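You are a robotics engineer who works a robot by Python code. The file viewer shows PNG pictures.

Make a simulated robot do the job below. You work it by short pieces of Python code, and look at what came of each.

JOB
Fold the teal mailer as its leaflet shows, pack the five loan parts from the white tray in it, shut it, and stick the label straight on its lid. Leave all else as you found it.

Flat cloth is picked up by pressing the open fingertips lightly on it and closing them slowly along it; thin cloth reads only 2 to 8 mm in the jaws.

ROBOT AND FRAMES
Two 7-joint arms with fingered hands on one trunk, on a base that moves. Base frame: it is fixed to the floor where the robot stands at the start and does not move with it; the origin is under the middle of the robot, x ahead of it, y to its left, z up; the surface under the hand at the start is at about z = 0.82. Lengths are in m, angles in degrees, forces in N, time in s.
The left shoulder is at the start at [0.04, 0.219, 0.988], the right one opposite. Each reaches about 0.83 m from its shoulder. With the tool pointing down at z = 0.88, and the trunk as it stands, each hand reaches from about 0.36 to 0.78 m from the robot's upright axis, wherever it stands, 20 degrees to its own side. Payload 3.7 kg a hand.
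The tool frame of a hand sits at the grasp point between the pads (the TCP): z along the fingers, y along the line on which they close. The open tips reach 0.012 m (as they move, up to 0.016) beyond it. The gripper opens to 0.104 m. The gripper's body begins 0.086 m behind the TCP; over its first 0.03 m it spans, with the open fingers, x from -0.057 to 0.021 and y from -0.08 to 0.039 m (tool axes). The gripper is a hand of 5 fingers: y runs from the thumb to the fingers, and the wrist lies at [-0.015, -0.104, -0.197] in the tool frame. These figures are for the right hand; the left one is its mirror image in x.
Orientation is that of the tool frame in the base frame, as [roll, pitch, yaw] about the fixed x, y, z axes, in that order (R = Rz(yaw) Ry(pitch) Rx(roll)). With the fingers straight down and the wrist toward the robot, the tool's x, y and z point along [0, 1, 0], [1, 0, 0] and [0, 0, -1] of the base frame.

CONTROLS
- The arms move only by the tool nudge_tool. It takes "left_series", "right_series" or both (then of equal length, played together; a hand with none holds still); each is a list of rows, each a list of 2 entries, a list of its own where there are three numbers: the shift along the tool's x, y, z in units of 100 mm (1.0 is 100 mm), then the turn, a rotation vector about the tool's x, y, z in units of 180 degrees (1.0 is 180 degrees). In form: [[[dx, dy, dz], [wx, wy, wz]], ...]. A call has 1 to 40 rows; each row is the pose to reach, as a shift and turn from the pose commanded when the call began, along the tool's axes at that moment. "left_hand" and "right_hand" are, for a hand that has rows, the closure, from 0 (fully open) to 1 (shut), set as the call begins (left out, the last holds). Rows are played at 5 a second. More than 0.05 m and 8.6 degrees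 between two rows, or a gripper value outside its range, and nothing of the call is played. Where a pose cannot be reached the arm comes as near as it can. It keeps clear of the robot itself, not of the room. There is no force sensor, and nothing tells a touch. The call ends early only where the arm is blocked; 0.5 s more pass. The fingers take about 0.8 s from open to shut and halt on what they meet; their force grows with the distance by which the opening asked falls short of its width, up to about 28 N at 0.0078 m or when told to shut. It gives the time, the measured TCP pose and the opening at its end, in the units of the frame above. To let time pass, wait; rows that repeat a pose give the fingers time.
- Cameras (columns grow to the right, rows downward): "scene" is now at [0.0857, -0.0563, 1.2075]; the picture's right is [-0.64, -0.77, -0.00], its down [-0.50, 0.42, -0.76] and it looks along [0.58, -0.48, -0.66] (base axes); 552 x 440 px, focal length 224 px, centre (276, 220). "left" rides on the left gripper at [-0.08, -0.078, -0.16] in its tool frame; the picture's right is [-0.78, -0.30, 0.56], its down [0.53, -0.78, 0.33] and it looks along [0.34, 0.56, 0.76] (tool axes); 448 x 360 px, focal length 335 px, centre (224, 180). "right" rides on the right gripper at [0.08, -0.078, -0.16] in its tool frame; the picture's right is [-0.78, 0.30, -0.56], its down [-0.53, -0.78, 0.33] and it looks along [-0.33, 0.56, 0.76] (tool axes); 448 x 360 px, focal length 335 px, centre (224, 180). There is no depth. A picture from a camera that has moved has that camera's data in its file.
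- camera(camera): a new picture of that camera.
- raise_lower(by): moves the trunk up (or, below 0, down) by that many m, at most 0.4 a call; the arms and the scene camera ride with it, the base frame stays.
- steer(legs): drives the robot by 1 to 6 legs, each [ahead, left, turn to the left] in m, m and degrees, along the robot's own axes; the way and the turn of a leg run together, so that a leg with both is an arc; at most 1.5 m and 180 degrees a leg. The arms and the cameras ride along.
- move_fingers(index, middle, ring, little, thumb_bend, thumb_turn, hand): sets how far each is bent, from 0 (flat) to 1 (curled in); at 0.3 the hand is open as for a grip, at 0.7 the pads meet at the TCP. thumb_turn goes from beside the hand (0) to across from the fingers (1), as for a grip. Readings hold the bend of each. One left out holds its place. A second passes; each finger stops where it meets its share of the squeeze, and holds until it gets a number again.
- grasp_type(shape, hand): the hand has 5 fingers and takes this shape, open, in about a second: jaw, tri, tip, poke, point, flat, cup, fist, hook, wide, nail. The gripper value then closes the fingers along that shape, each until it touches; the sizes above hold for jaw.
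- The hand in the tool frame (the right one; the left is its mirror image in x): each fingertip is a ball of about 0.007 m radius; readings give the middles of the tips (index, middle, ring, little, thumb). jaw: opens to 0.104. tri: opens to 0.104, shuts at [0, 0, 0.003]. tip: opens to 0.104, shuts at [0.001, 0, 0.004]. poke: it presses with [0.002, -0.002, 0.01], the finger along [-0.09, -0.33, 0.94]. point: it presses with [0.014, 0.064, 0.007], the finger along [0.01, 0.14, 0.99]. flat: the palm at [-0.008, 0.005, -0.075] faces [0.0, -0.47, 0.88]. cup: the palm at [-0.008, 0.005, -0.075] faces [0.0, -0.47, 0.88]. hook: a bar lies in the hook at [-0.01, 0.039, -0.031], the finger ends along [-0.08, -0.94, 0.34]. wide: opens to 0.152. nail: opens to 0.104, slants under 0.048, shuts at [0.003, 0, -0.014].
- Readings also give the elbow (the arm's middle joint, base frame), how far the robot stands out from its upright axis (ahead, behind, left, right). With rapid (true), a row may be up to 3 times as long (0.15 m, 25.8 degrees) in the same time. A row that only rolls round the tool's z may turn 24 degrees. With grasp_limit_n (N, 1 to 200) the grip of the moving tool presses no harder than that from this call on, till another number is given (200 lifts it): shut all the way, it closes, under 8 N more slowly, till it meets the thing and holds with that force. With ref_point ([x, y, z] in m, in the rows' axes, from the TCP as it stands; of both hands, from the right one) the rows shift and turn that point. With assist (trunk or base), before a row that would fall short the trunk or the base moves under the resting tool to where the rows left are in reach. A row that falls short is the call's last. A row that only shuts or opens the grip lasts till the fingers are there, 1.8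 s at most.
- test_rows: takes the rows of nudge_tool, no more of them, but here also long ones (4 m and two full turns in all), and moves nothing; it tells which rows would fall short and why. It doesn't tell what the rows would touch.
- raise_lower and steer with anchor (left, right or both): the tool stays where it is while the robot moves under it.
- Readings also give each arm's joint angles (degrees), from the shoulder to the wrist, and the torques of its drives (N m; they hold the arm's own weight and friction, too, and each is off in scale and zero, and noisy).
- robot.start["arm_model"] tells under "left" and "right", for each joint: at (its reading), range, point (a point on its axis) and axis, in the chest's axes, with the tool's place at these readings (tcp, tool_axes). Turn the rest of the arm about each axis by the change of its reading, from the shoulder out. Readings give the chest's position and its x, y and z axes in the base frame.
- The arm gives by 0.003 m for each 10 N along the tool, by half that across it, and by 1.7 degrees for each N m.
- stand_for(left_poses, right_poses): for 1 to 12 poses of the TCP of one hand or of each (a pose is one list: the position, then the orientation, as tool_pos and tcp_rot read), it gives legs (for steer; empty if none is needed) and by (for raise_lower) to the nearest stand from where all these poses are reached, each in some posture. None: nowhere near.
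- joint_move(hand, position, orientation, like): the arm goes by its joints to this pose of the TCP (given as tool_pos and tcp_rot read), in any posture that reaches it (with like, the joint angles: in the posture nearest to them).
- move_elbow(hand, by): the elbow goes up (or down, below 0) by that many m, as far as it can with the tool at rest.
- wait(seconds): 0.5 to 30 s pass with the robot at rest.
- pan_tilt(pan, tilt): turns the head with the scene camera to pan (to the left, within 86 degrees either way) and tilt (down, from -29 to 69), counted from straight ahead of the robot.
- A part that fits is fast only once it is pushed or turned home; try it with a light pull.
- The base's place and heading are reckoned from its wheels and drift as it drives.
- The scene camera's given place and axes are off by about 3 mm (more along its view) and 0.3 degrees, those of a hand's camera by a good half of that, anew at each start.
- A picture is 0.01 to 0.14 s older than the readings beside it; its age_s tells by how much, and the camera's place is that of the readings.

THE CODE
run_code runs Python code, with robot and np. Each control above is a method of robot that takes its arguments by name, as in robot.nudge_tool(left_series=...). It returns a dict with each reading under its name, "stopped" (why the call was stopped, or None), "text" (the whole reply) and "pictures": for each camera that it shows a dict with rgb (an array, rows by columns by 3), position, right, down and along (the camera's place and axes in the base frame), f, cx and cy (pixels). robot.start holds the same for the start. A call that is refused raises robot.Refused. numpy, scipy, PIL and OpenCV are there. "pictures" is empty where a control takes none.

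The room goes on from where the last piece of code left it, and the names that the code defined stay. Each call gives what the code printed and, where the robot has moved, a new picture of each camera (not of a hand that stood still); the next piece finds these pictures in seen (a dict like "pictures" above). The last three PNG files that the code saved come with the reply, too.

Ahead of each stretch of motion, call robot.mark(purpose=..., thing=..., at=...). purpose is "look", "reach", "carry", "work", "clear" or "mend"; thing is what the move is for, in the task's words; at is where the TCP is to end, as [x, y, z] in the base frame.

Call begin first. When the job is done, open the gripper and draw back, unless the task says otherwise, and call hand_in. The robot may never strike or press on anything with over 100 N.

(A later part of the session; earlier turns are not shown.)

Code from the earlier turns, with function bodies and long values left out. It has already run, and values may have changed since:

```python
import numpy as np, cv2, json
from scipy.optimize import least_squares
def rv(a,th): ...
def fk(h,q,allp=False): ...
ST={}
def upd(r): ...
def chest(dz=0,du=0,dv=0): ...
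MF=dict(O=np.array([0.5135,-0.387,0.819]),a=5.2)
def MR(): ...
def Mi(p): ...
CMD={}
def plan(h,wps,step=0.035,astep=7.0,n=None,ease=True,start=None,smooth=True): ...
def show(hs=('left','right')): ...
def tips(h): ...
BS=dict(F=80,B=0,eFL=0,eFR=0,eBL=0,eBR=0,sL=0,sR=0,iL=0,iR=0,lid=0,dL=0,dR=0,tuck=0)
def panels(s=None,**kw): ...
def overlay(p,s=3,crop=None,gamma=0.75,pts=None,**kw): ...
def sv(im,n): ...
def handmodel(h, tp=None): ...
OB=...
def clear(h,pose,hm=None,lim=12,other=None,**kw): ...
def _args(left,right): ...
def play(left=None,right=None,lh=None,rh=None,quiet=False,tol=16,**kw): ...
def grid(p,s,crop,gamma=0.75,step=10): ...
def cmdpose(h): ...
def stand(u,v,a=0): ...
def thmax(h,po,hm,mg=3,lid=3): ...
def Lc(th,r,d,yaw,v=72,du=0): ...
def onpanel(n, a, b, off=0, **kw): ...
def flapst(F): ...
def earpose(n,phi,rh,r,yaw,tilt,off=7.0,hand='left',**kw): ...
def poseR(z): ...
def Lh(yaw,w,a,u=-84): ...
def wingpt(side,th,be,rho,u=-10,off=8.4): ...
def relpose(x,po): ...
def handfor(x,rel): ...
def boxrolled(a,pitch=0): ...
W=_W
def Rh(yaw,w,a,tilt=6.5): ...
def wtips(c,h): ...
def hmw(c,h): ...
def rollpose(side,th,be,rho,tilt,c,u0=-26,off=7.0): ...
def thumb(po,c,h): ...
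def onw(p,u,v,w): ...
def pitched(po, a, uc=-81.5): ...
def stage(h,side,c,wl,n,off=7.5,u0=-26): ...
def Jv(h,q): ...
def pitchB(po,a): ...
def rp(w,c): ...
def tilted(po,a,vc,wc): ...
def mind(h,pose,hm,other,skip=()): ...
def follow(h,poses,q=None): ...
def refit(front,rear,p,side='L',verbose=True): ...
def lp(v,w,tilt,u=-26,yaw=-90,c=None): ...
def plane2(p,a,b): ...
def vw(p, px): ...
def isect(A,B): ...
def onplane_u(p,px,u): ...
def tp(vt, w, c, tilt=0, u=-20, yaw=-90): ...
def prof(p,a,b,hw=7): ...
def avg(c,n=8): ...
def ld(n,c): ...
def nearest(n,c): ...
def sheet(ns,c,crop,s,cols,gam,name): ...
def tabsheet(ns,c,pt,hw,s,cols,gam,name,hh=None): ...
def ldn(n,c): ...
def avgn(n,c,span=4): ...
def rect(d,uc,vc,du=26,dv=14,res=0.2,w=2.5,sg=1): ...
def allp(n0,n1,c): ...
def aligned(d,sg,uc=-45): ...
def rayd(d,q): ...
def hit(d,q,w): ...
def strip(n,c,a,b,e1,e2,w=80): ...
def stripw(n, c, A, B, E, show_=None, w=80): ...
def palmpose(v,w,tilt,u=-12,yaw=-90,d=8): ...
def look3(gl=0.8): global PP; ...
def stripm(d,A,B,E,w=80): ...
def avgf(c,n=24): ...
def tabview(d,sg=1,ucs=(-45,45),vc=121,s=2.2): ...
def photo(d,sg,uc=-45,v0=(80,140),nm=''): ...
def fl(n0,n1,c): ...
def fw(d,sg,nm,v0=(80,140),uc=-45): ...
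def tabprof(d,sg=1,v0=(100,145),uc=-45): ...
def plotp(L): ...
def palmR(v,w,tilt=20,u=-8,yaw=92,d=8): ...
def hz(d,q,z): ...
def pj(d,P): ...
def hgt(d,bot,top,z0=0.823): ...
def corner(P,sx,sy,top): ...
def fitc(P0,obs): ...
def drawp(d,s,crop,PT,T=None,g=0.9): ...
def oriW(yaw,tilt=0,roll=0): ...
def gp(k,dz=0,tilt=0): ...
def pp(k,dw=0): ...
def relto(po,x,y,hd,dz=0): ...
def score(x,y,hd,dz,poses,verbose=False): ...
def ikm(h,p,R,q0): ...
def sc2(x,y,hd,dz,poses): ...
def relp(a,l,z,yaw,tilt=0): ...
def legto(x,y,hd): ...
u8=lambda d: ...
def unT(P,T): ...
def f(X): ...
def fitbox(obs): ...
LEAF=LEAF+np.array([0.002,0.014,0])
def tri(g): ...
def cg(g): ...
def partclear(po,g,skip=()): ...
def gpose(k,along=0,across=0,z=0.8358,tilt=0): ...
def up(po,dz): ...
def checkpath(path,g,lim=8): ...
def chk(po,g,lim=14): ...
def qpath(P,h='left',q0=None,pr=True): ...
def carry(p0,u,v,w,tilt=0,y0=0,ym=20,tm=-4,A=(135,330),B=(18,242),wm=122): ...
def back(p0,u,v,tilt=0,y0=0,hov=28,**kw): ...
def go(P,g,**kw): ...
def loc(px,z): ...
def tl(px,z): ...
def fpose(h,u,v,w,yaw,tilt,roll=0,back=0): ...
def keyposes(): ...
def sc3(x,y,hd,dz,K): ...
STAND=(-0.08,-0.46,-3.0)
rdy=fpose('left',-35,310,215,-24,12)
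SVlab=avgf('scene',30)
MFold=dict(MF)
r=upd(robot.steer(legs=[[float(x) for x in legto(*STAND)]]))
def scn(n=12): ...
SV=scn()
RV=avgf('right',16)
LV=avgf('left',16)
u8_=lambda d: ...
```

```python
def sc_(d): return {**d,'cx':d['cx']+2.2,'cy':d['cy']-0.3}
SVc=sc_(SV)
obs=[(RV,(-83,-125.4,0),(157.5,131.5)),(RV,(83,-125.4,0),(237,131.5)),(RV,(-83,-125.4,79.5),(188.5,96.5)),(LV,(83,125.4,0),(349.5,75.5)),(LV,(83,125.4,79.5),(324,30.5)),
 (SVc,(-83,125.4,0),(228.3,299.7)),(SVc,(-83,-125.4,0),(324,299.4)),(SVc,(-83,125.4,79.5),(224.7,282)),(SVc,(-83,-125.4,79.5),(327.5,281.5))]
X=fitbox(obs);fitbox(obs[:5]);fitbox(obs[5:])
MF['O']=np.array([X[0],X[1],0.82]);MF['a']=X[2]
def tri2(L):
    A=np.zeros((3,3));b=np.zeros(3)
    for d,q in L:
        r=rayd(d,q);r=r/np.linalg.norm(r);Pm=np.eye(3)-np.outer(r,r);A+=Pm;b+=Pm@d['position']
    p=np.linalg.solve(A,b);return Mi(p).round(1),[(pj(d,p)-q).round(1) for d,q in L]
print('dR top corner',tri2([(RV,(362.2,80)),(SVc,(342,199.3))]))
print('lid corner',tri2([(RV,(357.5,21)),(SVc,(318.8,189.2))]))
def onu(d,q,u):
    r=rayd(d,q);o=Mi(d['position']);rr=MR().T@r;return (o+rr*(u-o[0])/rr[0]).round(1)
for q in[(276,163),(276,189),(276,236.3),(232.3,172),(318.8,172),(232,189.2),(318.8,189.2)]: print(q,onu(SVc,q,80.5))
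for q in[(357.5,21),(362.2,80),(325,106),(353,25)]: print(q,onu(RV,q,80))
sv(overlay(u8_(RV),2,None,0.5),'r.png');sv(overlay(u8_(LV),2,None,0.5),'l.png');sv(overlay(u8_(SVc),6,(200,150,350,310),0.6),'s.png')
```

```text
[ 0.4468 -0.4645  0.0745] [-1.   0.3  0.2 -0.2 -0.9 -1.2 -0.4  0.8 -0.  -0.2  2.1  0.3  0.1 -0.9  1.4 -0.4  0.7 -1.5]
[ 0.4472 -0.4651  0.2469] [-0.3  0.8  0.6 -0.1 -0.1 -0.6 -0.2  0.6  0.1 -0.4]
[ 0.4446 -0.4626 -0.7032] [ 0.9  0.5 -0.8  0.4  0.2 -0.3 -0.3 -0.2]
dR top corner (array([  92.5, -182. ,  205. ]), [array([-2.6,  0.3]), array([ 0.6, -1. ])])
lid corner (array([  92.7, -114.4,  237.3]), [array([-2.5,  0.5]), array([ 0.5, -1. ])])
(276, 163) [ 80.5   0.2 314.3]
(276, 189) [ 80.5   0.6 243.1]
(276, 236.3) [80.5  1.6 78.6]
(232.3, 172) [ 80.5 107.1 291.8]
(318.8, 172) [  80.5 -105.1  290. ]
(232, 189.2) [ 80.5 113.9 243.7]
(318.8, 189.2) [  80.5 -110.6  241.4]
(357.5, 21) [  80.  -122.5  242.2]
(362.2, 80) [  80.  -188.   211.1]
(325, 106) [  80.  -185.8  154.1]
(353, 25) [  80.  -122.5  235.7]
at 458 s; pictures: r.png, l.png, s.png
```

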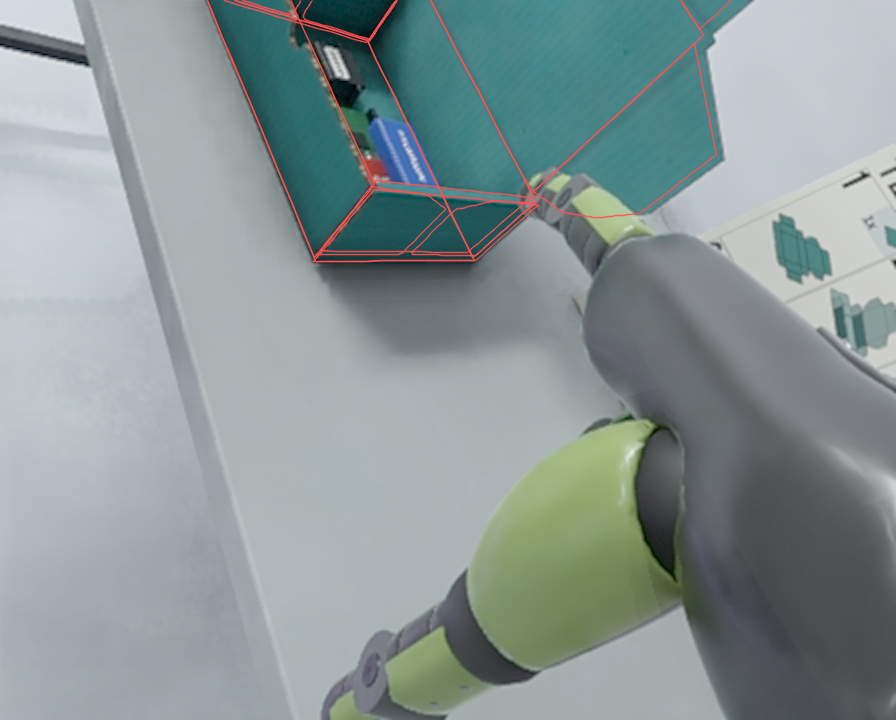

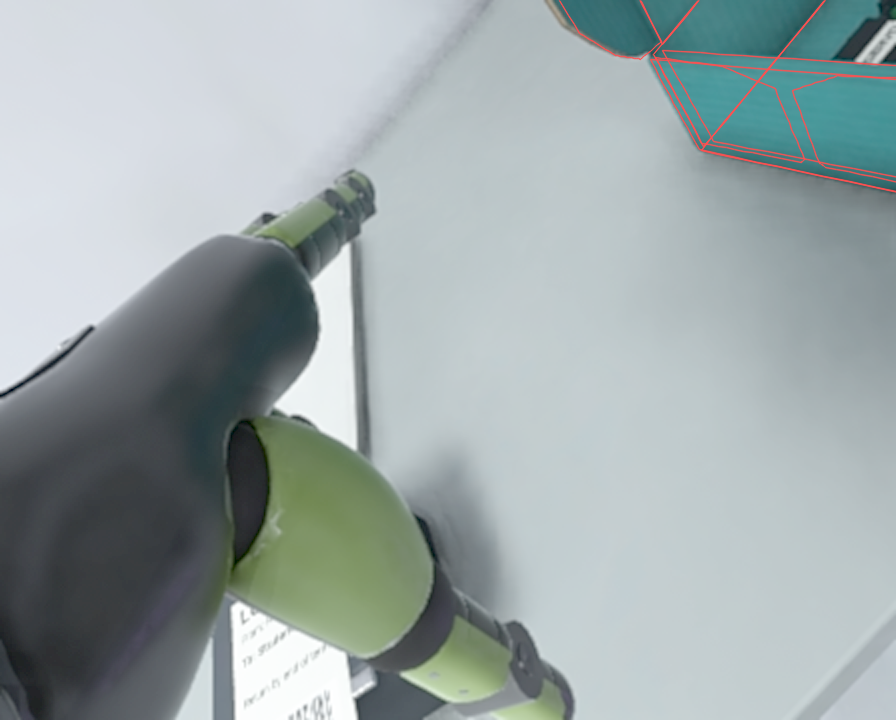

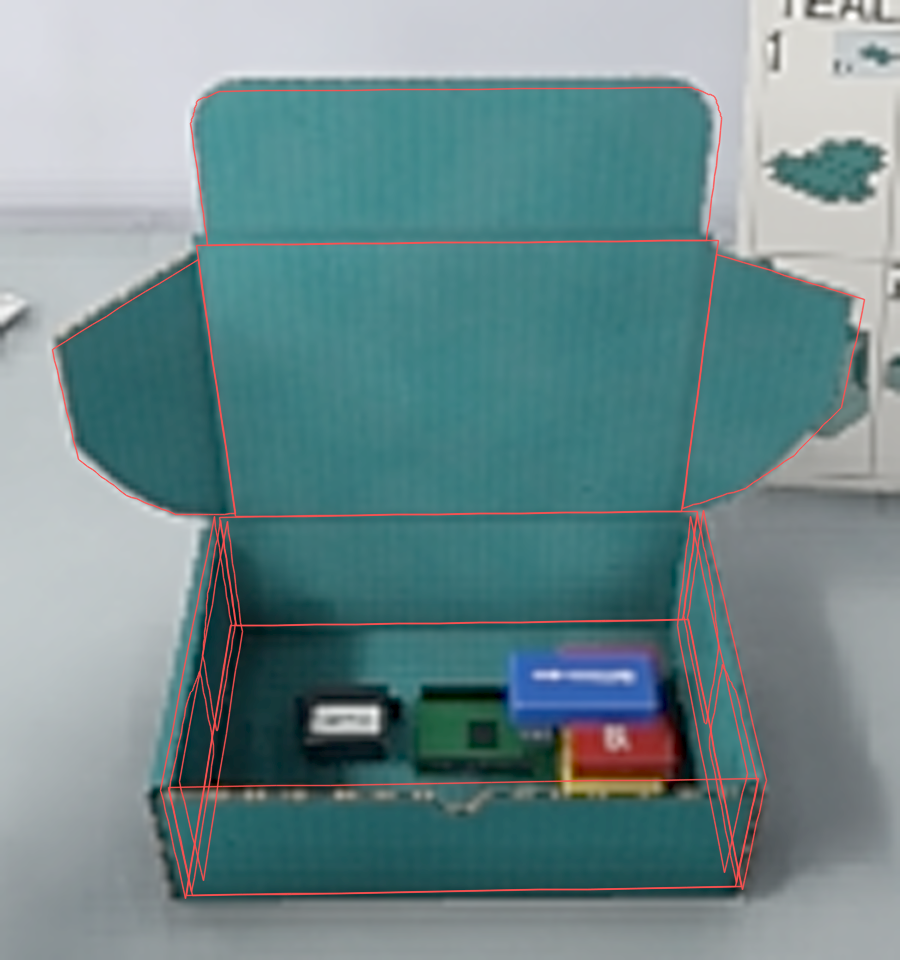

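```python
MF['a']=-0.1
def upd_world(P): return MF['O']+rv([0,0,1],MF['a']-MFold['a'])@(np.asarray(P)-MFold['O'])
LEAF=np.array([upd_world(x) for x in LEAF]);OB={k:(upd_world(c),a+MF['a']-MFold['a'],hf) for k,(c,a,hf) in OB.items()}
BS.update(lid=-2.5,dR=1,dL=31)
HM={h:handmodel(h) for h in('left','right')}
def edge(lam,phi,d=70):
    l,p=np.radians(lam),np.radians(lam+phi);return np.array([82.2-159*np.sin(l)-d*np.sin(p),79.5+159*np.cos(l)+d*np.cos(p)])
def Apose(E,gap=0,v=-25,yaw=12,tilt=22,back=20):
    pit=np.radians(41.3-tilt);n=np.array([np.sin(pit),np.cos(pit)]);c=E+n*(8.2+gap)
    return fpose('right',c[0],v,c[1],yaw,tilt,back=back)
print(edge(-3,0))
hov=Apose(edge(-3,0),14)
robot.mark(purpose='reach',thing="mailer's tuck flap",at=Apose(edge(-3,0))[0].round(4).tolist())
w_=[fpose('right',-50,-150,285,48,16),fpose('right',55,-48,335,20,21),hov]
P=plan('right',w_,astep=7.5)
t=robot.test_rows(**_args(None,P))['text'];print(len(P),t)
for i,po in enumerate(P):
    s_=clear('right',po,HM['right'],lim=14)
    if s_: print(i,s_)
if 'every row' in t:
    play(right=P)
    RV=avgf('right',10);SVc=sc_(scn(8))
    sv(overlay(u8_(RV),2,None,0.5),'r.png');sv(overlay(u8_(SVc),4,(190,110,400,320),0.6),'s.png');print(tips('right').round(1))
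```

```text
[ 94.18493398 308.18616346]
14 every row is in reach
right fingertips at the last pose, as now bent (base frame): [[0.568, -0.486, 1.141], [0.584, -0.506, 1.14], [0.465, -0.544, 1.137], [0.466, -0.556, 1.141], [0.438, -0.525, 1.059]]
12 idx-tuck 12
right M [ 45.3 -49.4 261.2] err [ 0.9 -1.3 -2.1] aerr 0.5 gap 0.1435 q [98.2, 28.0, -82.6, 102.2, 47.7, -70.2, 64.9] tq [16.48, -0.02, 7.61, -0.8, -0.82, 0.44, 0.05]
[[121.5 -21.4 319.9]
 [137.1 -41.3 317.6]
 [ 18.2 -79.2 315.6]
 [ 19.1 -90.7 320.5]
 [ -9.3 -60.6 238.2]]
at 462 s; pictures: scene, right, r.png, s.png
```

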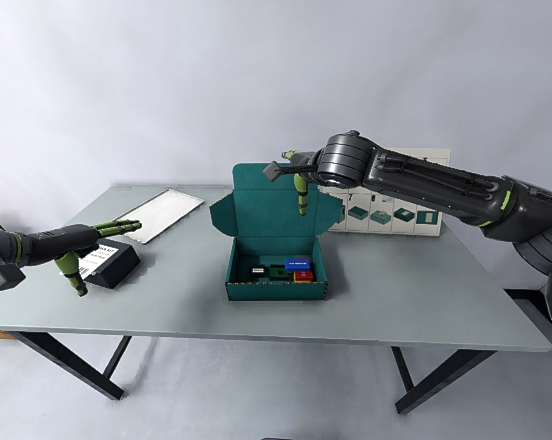

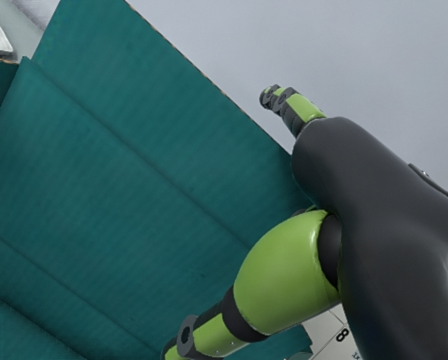

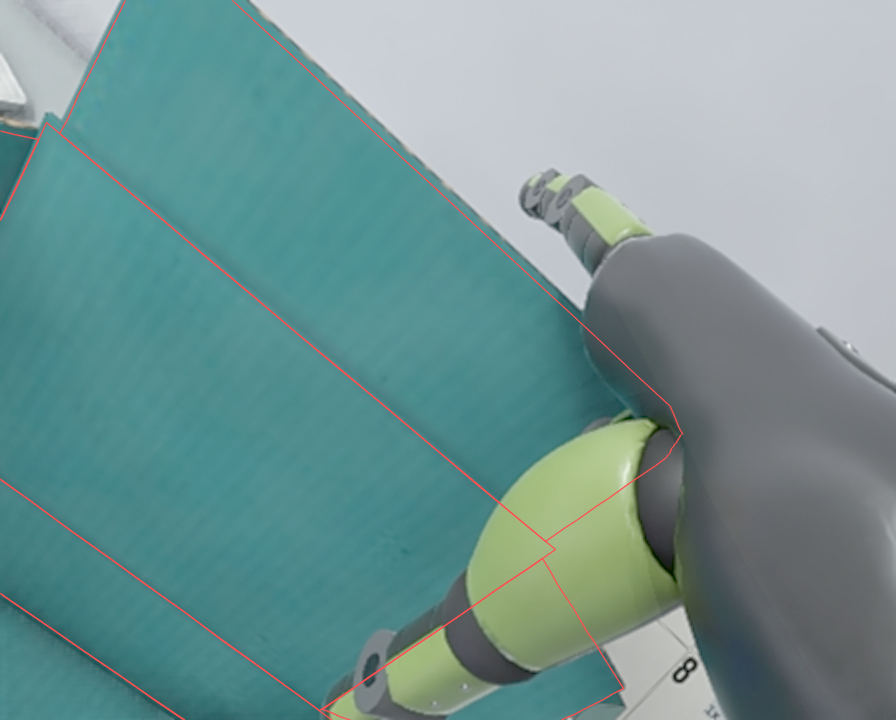

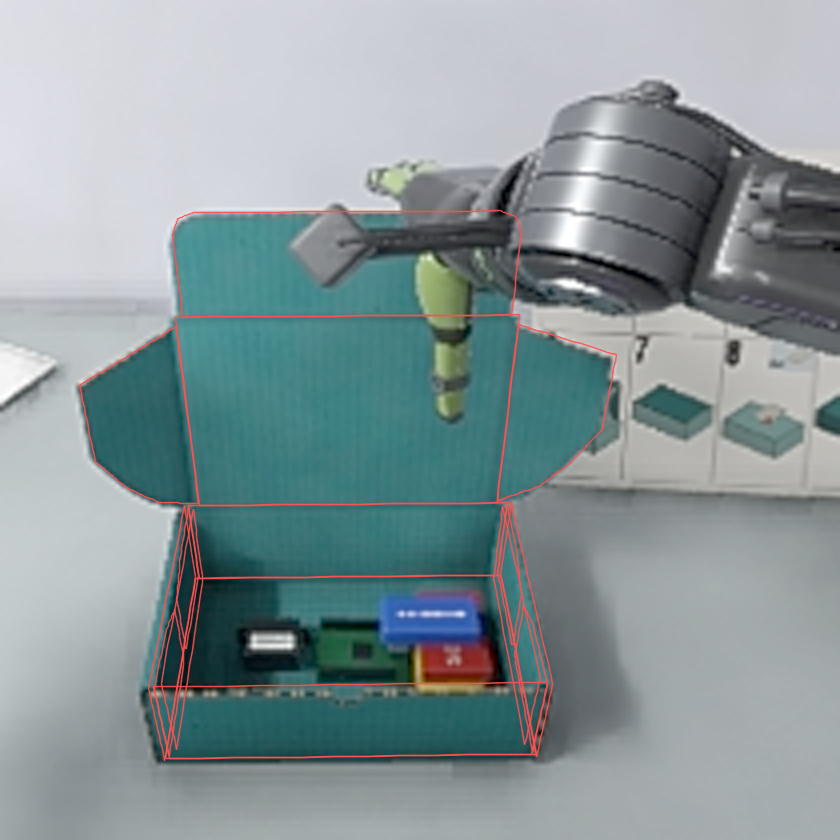

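```python
AK=dict(yaw=3,back=18)
E0=edge(-3,0)+[0,1.5]
seq=[Apose(E0,5,yaw=7,back=18),Apose(E0+[-2,0],-1.5,**AK),Apose(edge(0,6),-2,**AK),Apose(edge(2,16),-3,**AK),Apose(edge(3,28),-3.5,**AK),Apose(edge(3,39),-3.5,**AK),Apose(edge(3,50),-3.5,**AK),Apose(edge(3,60),-3,**AK)]
robot.mark(purpose='work',thing="mailer's tuck flap",at=seq[-1][0].round(4).tolist())
play(right=seq)
def look(rs=2,crop=(190,110,400,320),hands=('right',)):
    global RV,LV,SVc
    SVc=sc_(scn(8));sv(overlay(u8_(SVc),4,crop,0.6),'s.png')
    if 'right' in hands: RV=avgf('right',8);sv(overlay(u8_(RV),rs,None,0.5),'r.png')
    if 'left' in hands: LV=avgf('left',8);sv(overlay(u8_(LV),rs,None,0.5),'l.png')
BS.update(lid=3.5,tuck=60);look();print(tips('right').round(1),ST['right_fingertips'][:2])
```

```text
right M [-49.9 -36.9 218.4] err [-1.2  2.2  8.6] aerr 2.3 gap 0.1471 q [94.8, 26.3, -87.0, 124.1, 35.2, -91.5, 89.3] tq [7.11, -0.12, 1.15, -2.18, 1.3, -0.27, -0.22]
[[  28.   -21.   284.5]
 [  39.6  -43.5  280.9]
 [ -82.4  -63.6  272.2]
 [ -84.8  -74.4  275.8]
 [-104.4  -39.4  192.8]] [[0.012, 0.0989, -0.0278], [-0.0111, 0.1069, -0.0204]]
at 464 s; pictures: scene, right, s.png, r.png
```

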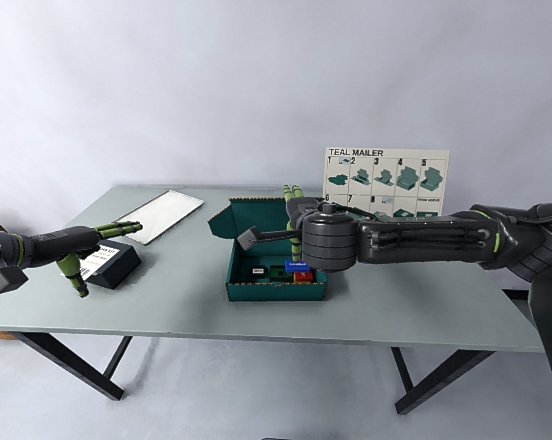

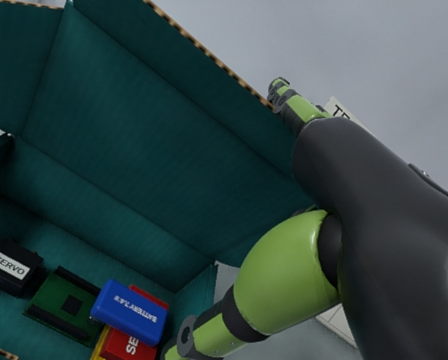

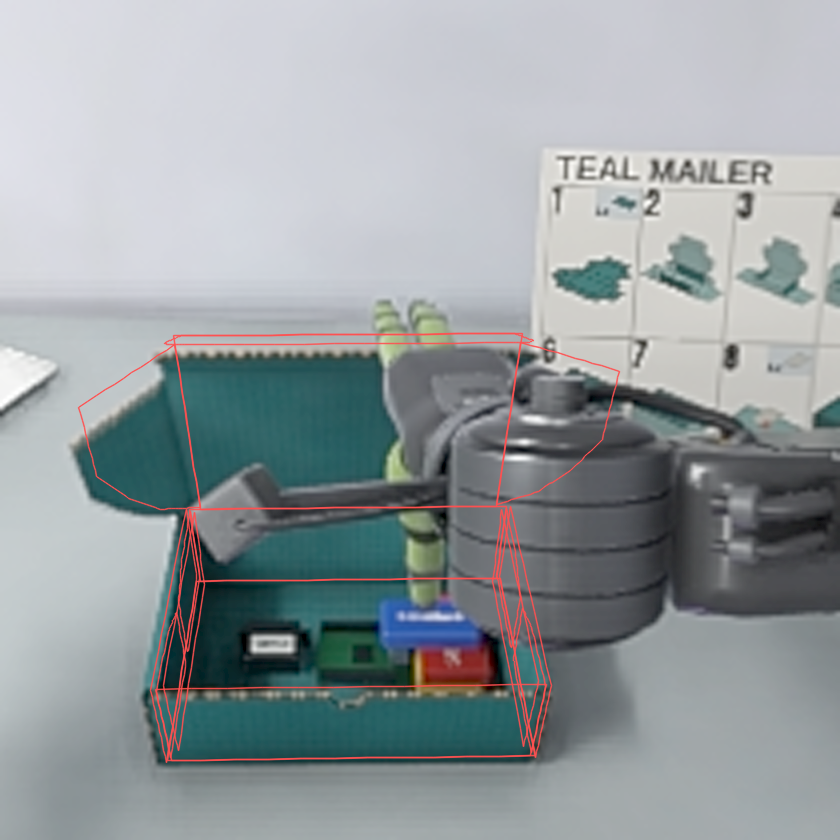

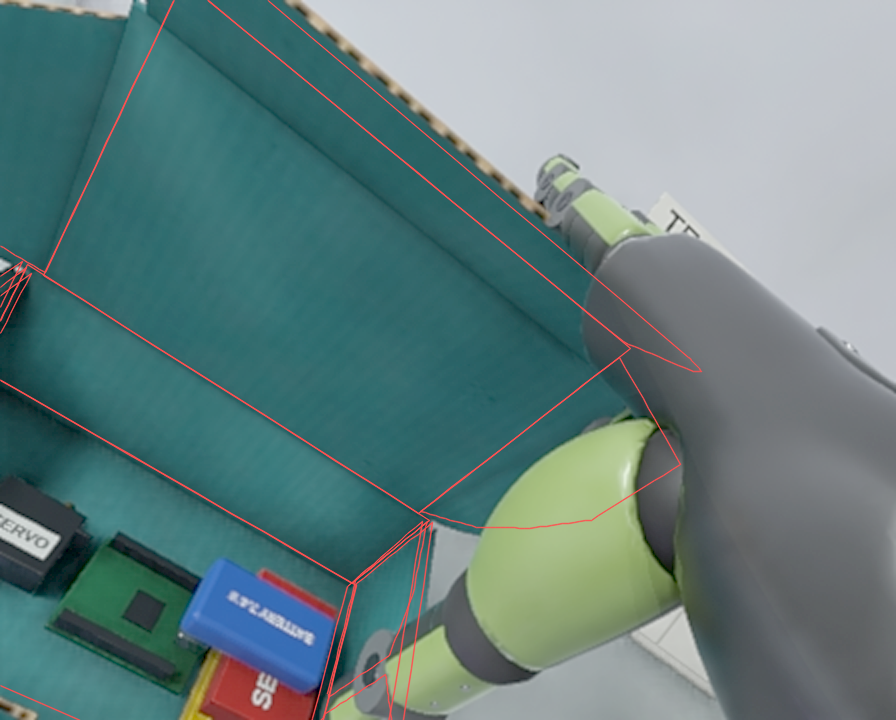

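```python
def linefit(obs,keys,x0=None,pr=True):
    # obs: (pic, panel, i, j, px) : px lies on the projected edge i-j of that panel
    def f(X):
        Pn=panels(**dict(zip(keys,X)));o=[]
        for d,n,i,j,q in obs:
            a,b=W(Pn[n][i]),W(Pn[n][j])
            if i==j: o+=list(pj(d,a)-q);continue
            nn=np.cross(a-d['position'],b-d['position']);nn/=np.linalg.norm(nn);r=rayd(d,q);o.append(nn@r/np.linalg.norm(r)*d['f'])
        return np.array(o)
    s=least_squares(f,x0 or [BS[k] for k in keys],diff_step=None,x_scale=1.0)
    if pr: print(dict(zip(keys,s.x.round(1))),s.fun.round(1))
    return dict(zip(keys,s.x))
F=linefit([(RV,'lid',1,2,(100,27)),(RV,'lid',1,2,(200,101)),(RV,'lid',1,2,(280,168)),(RV,'tuck',3,4,(150,6)),(RV,'tuck',3,4,(265,102)),(SVc,'tuck',3,4,(255,198.7))],['lid','tuck'])
BS.update(F);sv(overlay(u8_(RV),2,None,0.5),'r.png');sv(overlay(u8_(SVc),4,(190,110,400,320),0.6),'s.png')
print(panels()['tuck'][3],panels()['lid'][1])
def jac(h):
    q=np.array(ST[h+'_joint angles']);p,R,pts,axs=fk(h,q,True);c,A=chest();return (c+pts@A.T),(axs@A.T)
pts,axs=jac('right');tp=W(tips('right')[0]-[18,0,0])
J=np.array([np.cross(a,tp-p) for p,a in zip(pts,axs)]);print(J.round(3))
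```

```text
{'lid': np.float64(14.2), 'tuck': np.float64(36.2)} [ 1.8 -2.2  0.3  0.7 -1.1  1.4]
[ -9.76188696  94.         280.13718205] [ 44.51968038 113.         234.37134931]
[[ 0.033 -0.001  0.504]
 [ 0.19  -0.514  0.021]
 [ 0.002  0.07   0.425]
 [-0.328  0.227 -0.029]
 [-0.072  0.002 -0.238]
 [-0.035  0.241  0.017]
 [ 0.016 -0.051  0.023]]
at 464 s; pictures: r.png, s.png
```

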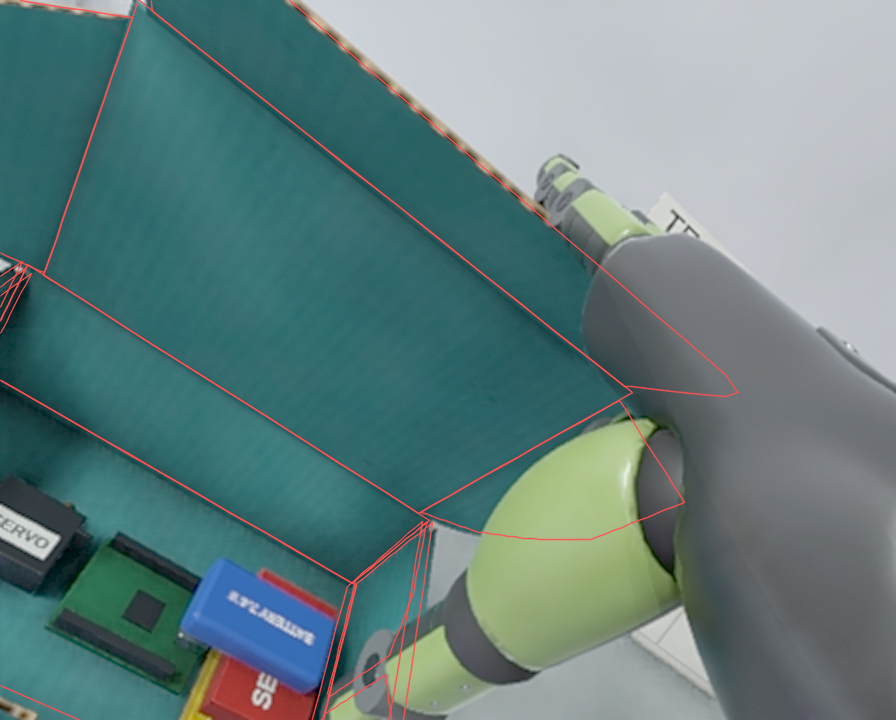

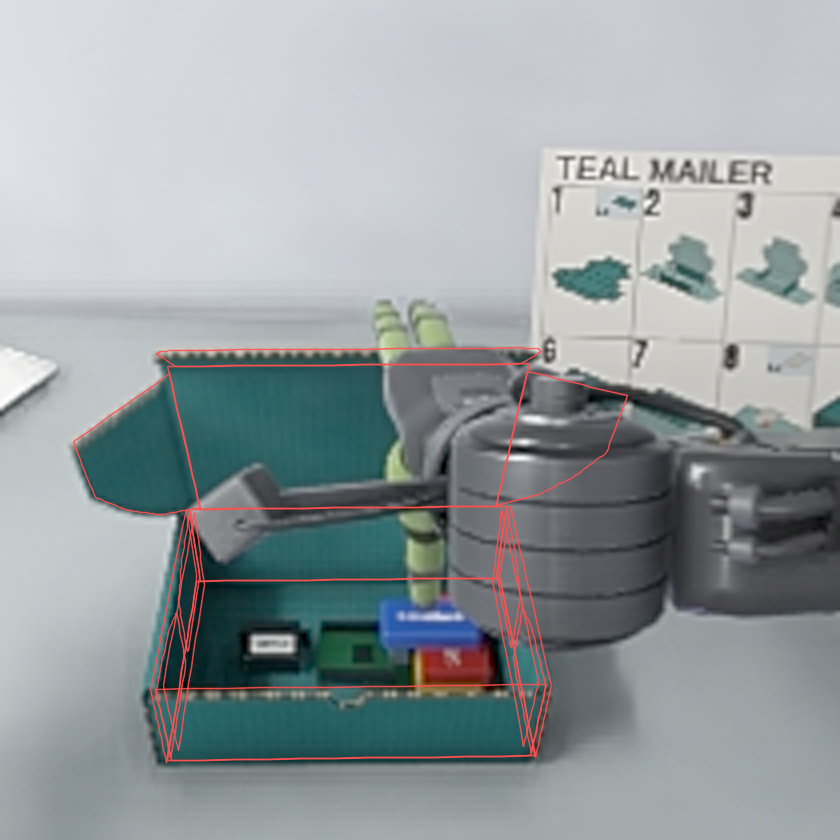

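```python
seq=[Apose(edge(l,p),8.6-14*F_/9,yaw=3,tilt=t_,back=39) for l,p,t_,F_ in[(11,45,27,8),(7,55,32,6.8),(4,65,37,5.8),(2,75,42,5),(1,85,46,4.6),(0,93,50,4.3),(0,99,52,4.2)]]
print([Mi(p).round(0) for p,R in seq])
t=robot.test_rows(**_args(None,seq))['text'];print(t)
print(clear('right',seq[-1],HM['right'],lim=15,lid=0.5,tuck=99))
robot.mark(purpose='work',thing="mailer's tuck flap",at=seq[-1][0].round(4).tolist())
if 'every row' in t:
    play(right=seq,tol=20);BS.update(lid=0.5,tuck=99);look();print(tips('right').round(1),ST['right_fingertips'][:2])
```

```text
[array([-41., -36., 203.]), array([-27., -36., 198.]), array([-16., -36., 190.]), array([ -7., -35., 181.]), array([ -0., -35., 170.]), array([  7., -35., 161.]), array([ 11., -34., 154.])]
every row is in reach
right fingertips at the last pose, as now bent (base frame): [[0.495, -0.486, 1.073], [0.509, -0.508, 1.069], [0.404, -0.527, 1.004], [0.401, -0.539, 1.006], [0.422, -0.502, 0.925]]
mid-lid 15, idx-tuck 3, mid-tuck 1
right M [ 11.2 -34.  155. ] err [0.6 0.4 1.2] aerr 0.4 gap 0.1428 q [82.2, 23.5, -106.1, 116.5, -14.9, -89.0, 103.6] tq [12.97, 0.07, 5.54, 0.14, -0.35, -0.36, -0.02]
[[ 49.4 -21.1 244.6]
 [ 58.5 -42.7 261.4]
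 [-43.3 -60.3 185.7]
 [-46.6 -72.  188.6]
 [-24.9 -35.6 106.7]] [[0.0107, 0.0947, -0.0241], [-0.0114, 0.1128, -0.028]]
at 467 s; pictures: scene, right, s.png, r.png
```

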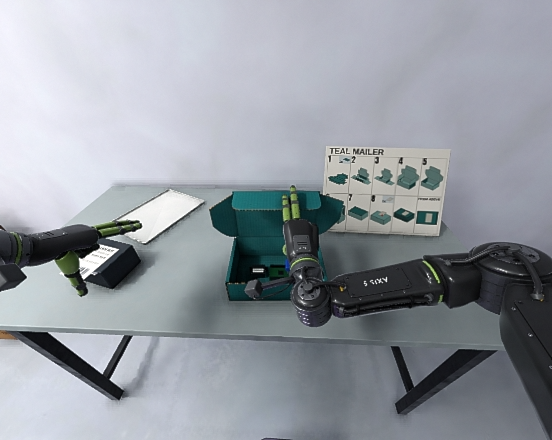

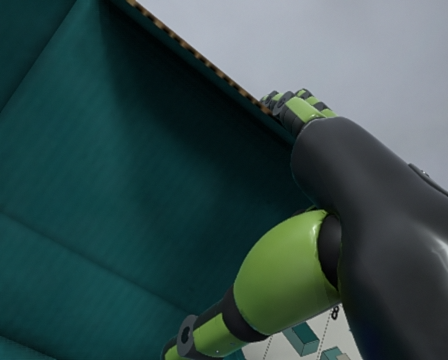

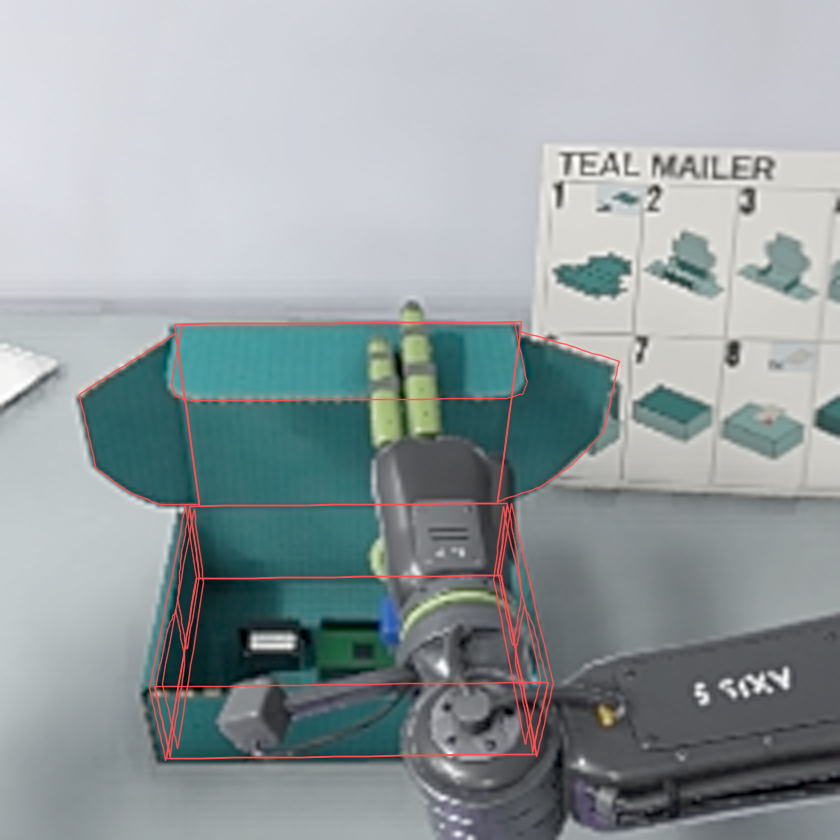

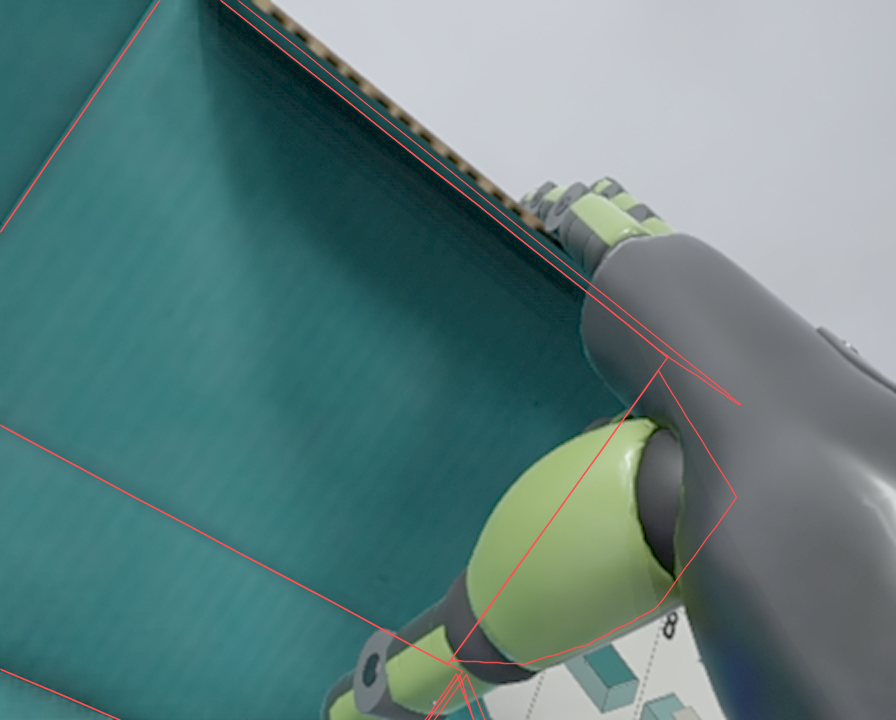

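```python
F=linefit([(RV,'lid',0,1,(79.5,1)),(RV,'lid',0,1,(1,113)),(RV,'tuck',3,4,(135,5)),(RV,'tuck',3,4,(258,103)),(SVc,'tuck',3,4,(255,210)),(SVc,'lid',1,2,(255,191.3))],['lid','tuck'])
pts,axs=jac('right');tp=W(tips('right')[0]-[35,0,5])
J=np.array([np.cross(a,tp-p) for p,a in zip(pts,axs)]);print(J.round(3),ST['right_bend'])
```

```text
{'lid': np.float64(1.0), 'tuck': np.float64(96.1)} [ 0.8 -0.3  0.6 -0.7  0.6  0.2]
[[ 0.074 -0.003  0.505]
 [ 0.187 -0.525 -0.029]
 [ 0.058  0.002  0.406]
 [-0.305  0.226  0.026]
 [ 0.053 -0.052 -0.217]
 [-0.023  0.216 -0.054]
 [ 0.003 -0.049  0.025]] [0.01, 0.0, 1.0, 1.0, 0.3, 0.97]
at 467 s; pictures: none, as the robot has not moved
```

```python
seq=[Apose(edge(0,105),2,yaw=3,tilt=55,back=39),Apose(edge(0,105),2,yaw=3,tilt=55,back=39)]
play(right=seq,tol=20)
RV=avgf('right',6);SVc=sc_(scn(6));RVa,SVa=RV,SVc;print(ST['right_fingertips'][:2])
robot.mark(purpose='clear',thing="mailer's tuck flap",at=fpose('right',-25,-110,300,12,32)[0].round(4).tolist())
w_=[Apose(edge(0,88),6,yaw=3,tilt=49,back=36),Apose(edge(0,70),10,yaw=4,tilt=43,back=26,v=-32),fpose('right',5,-60,300,8,37),fpose('right',-25,-110,295,12,32)]
P=plan('right',w_,step=0.028);print(len(P))
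play(right=P);BS.update(lid=-1,tuck=62);look();print(ST['right_fingertips'][:2])
```

```text
right M [ 16.5 -33.9 147.1] err [0.5 0.3 0.6] aerr 0.3 gap 0.1438 q [80.2, 22.9, -108.4, 113.7, -20.4, -88.8, 106.3] tq [12.87, -0.26, 5.6, 0.16, -0.49, -0.34, 0.05]
[[0.0108, 0.0962, -0.0247], [-0.0113, 0.1053, -0.0181]]
8
right M [ -86.6 -134.9  221.7] err [ 2.4  1.  -1.2] aerr 0.2 gap 0.1438 q [97.3, 55.7, -93.7, 142.9, 25.9, -71.7, 84.6] tq [10.27, -1.28, 6.14, -0.96, -0.99, 0.05, 0.06]
[[0.0125, 0.0966, -0.0253], [-0.0104, 0.108, -0.0209]]
at 470 s; pictures: scene, right, s.png, r.png
```

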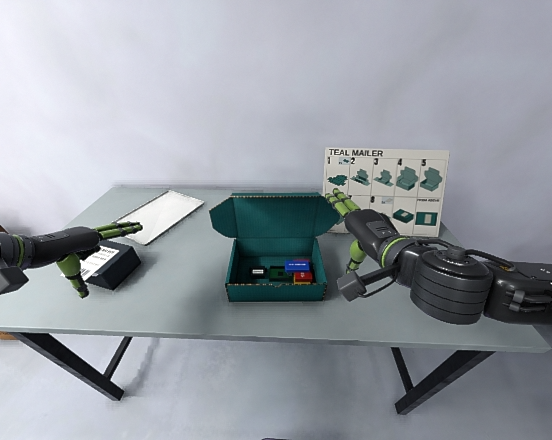

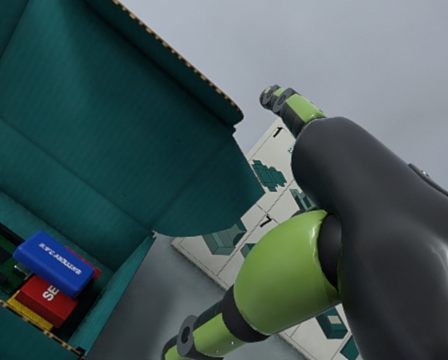

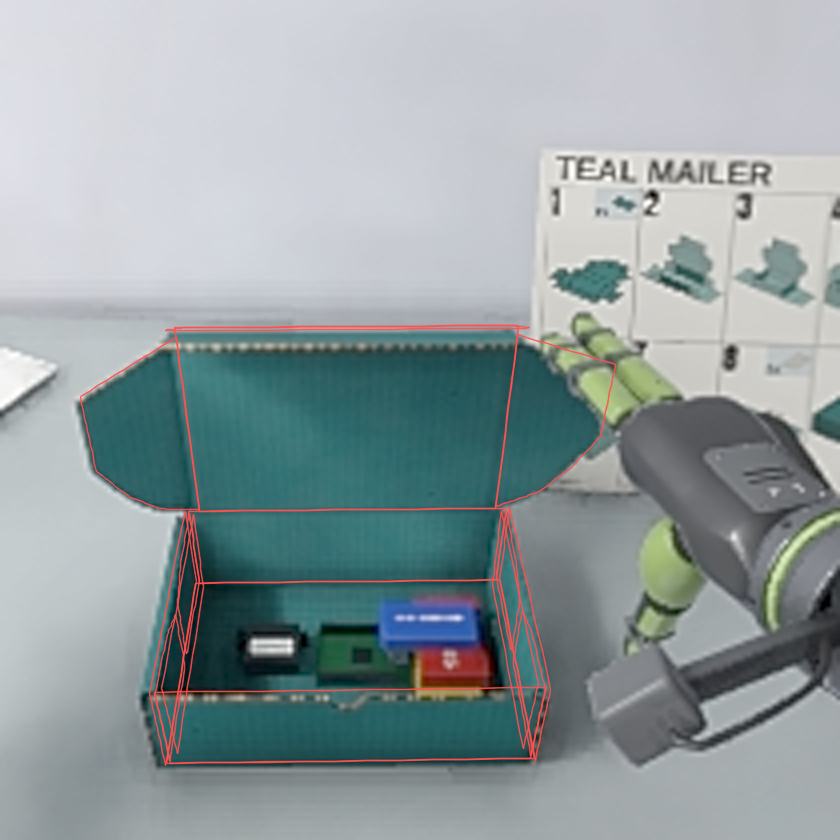

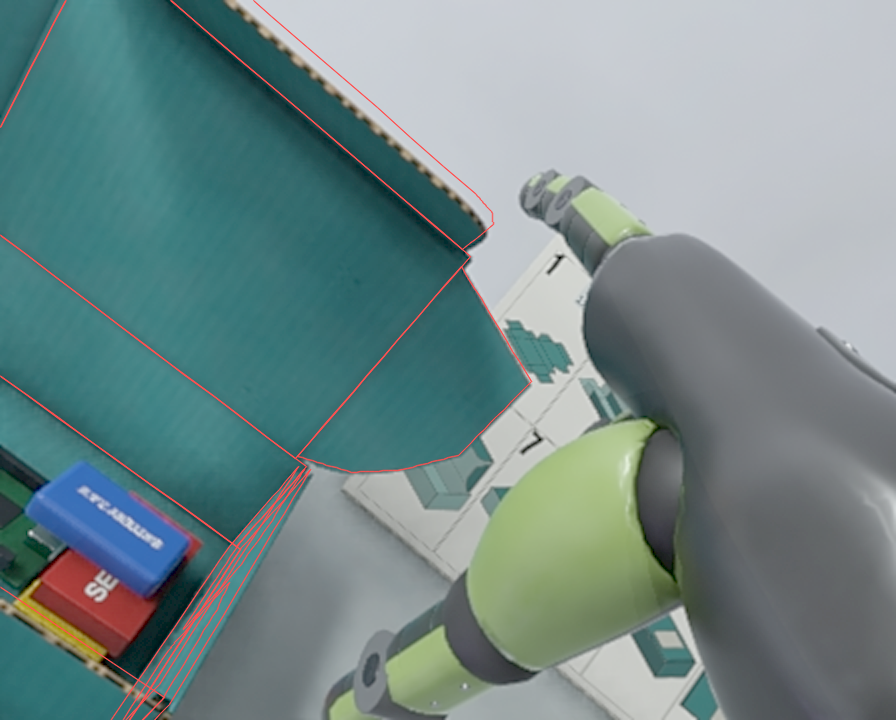

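```python
F=linefit([(RV,'lid',2,2,(235.5,130)),(RV,'tuck',3,4,(117,2)),(RV,'tuck',3,4,(225,98)),(SVc,'tuck',3,4,(255,197)),(RV,'dR',2,2,(265.3,191.5))],['lid','tuck','dR'])
BS.update(F)
sv(overlay(u8_(RVa),2,None,0.5,lid=0.5,tuck=104),'r.png');sv(overlay(u8_(SVa),4,(190,110,400,320),0.6,lid=0.5,tuck=104),'s.png')
```

```text
{'lid': np.float64(1.9), 'tuck': np.float64(63.6), 'dR': np.float64(-1.9)} [-1.4 -0.4 -0.9  0.7  0.3  0.1 -0. ]
at 470 s; pictures: r.png, s.png
```

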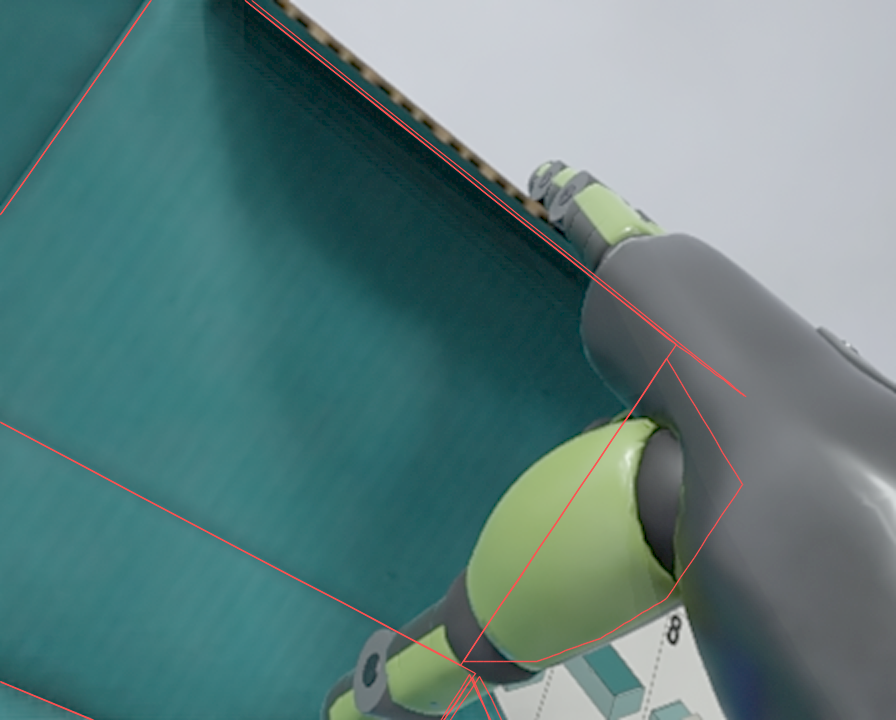

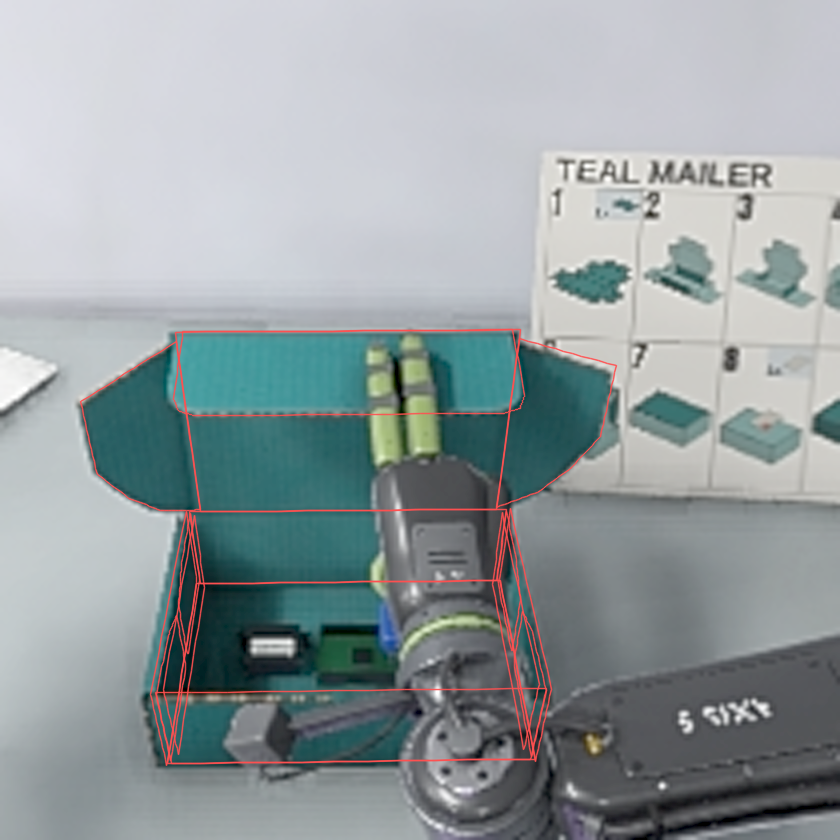

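```python
def lidpt(lam,s,n,v):
    l=np.radians(lam);return np.array([82.2-s*np.sin(l)-n*np.cos(l),v,79.5+s*np.cos(l)-n*np.sin(l)])
HN={1:'left',-1:'right'}
def Bedge(g,lam,phi,s,gap=0,beta=24,tilt=10,back=22):
    p,b=np.radians(phi),np.radians(beta+4);E=lidpt(lam,s,69*np.sin(p),g*(113+69*np.cos(p)))+np.array([np.sin(b),g*np.cos(b),0])*(8.2+gap)
    return fpose(HN[g],*E,-g*beta,tilt,back=back)
def Btip(g,lam,phi,s,d,gap=0,beta=30,tilt=10):
    p=np.radians(phi);o=8.4+gap;P_=lidpt(lam,s,d*np.sin(p)-o*np.cos(p),g*(113+d*np.cos(p)+o*np.sin(p)))
    return fpose(HN[g],*P_,-g*beta,tilt)
def Lstop(gap): return fpose('left',-52,132.4+gap,57,-30,-4)
PR=plan('right',[fpose('right',5,-185,255,20,22),fpose('right',62,-212,178,24,12),Bedge(-1,1.9,-1,80,5)])
PL=plan('left',[fpose('left',-52,200,120,-28,2),Lstop(4)],n=len(PR))
t=robot.test_rows(**_args(PL,PR))['text'];print(len(PR),t)
for h,P in(('left',PL),('right',PR)):
    for i,po in enumerate(P):
        s_=clear(h,po,HM[h],lim=10)
        if s_: print(h,i,s_)
robot.mark(purpose='reach',thing="mailer's right dust flap",at=PR[-1][0].round(4).tolist())
if 'every row' in t:
    play(left=PL,right=PR);look(hands=('left','right'));print(tips('left')[:2].round(1),tips('right')[:2].round(1))
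```

```text
8 every row is in reach
left fingertips at the last pose, as now bent (base frame): [[0.397, -0.33, 0.879], [0.415, -0.314, 0.871], [0.324, -0.245, 0.922], [0.33, -0.235, 0.927], [0.265, -0.239, 0.861]]
right fingertips at the last pose, as now bent (base frame): [[0.55, -0.651, 0.967], [0.571, -0.667, 0.966], [0.463, -0.729, 0.987], [0.467, -0.74, 0.991], [0.419, -0.722, 0.915]]
left 7 idx-eFL 6, idx-sL 3, idx-iL 10
right 7 idx-dR 4
left M [-128.7  195.9   38.4] err [ 1.6  0.3 -0.3] aerr 0.4 gap 0.1455 q [103.0, 69.4, -122.0, 132.1, 53.5, -47.6, 50.7] tq [7.81, -0.93, 6.79, 2.24, -0.31, 0.54, -0.19]
right M [  26.2 -233.9  106.7] err [ 0.2 -1.6 -0. ] aerr 0.2 gap 0.1438 q [96.6, 54.8, -104.9, 100.4, 70.7, -36.2, 29.5] tq [13.82, -1.56, 7.8, -0.77, -0.3, 0.92, 0.04]
[[-49.1 135.4  57.2]
 [-30.5 152.2  51.1]] [[ 104.3 -185.9  148.3]
 [ 124.5 -202.   145.8]]
at 473 s; pictures: scene, right, left, s.png, r.png, l.png
```

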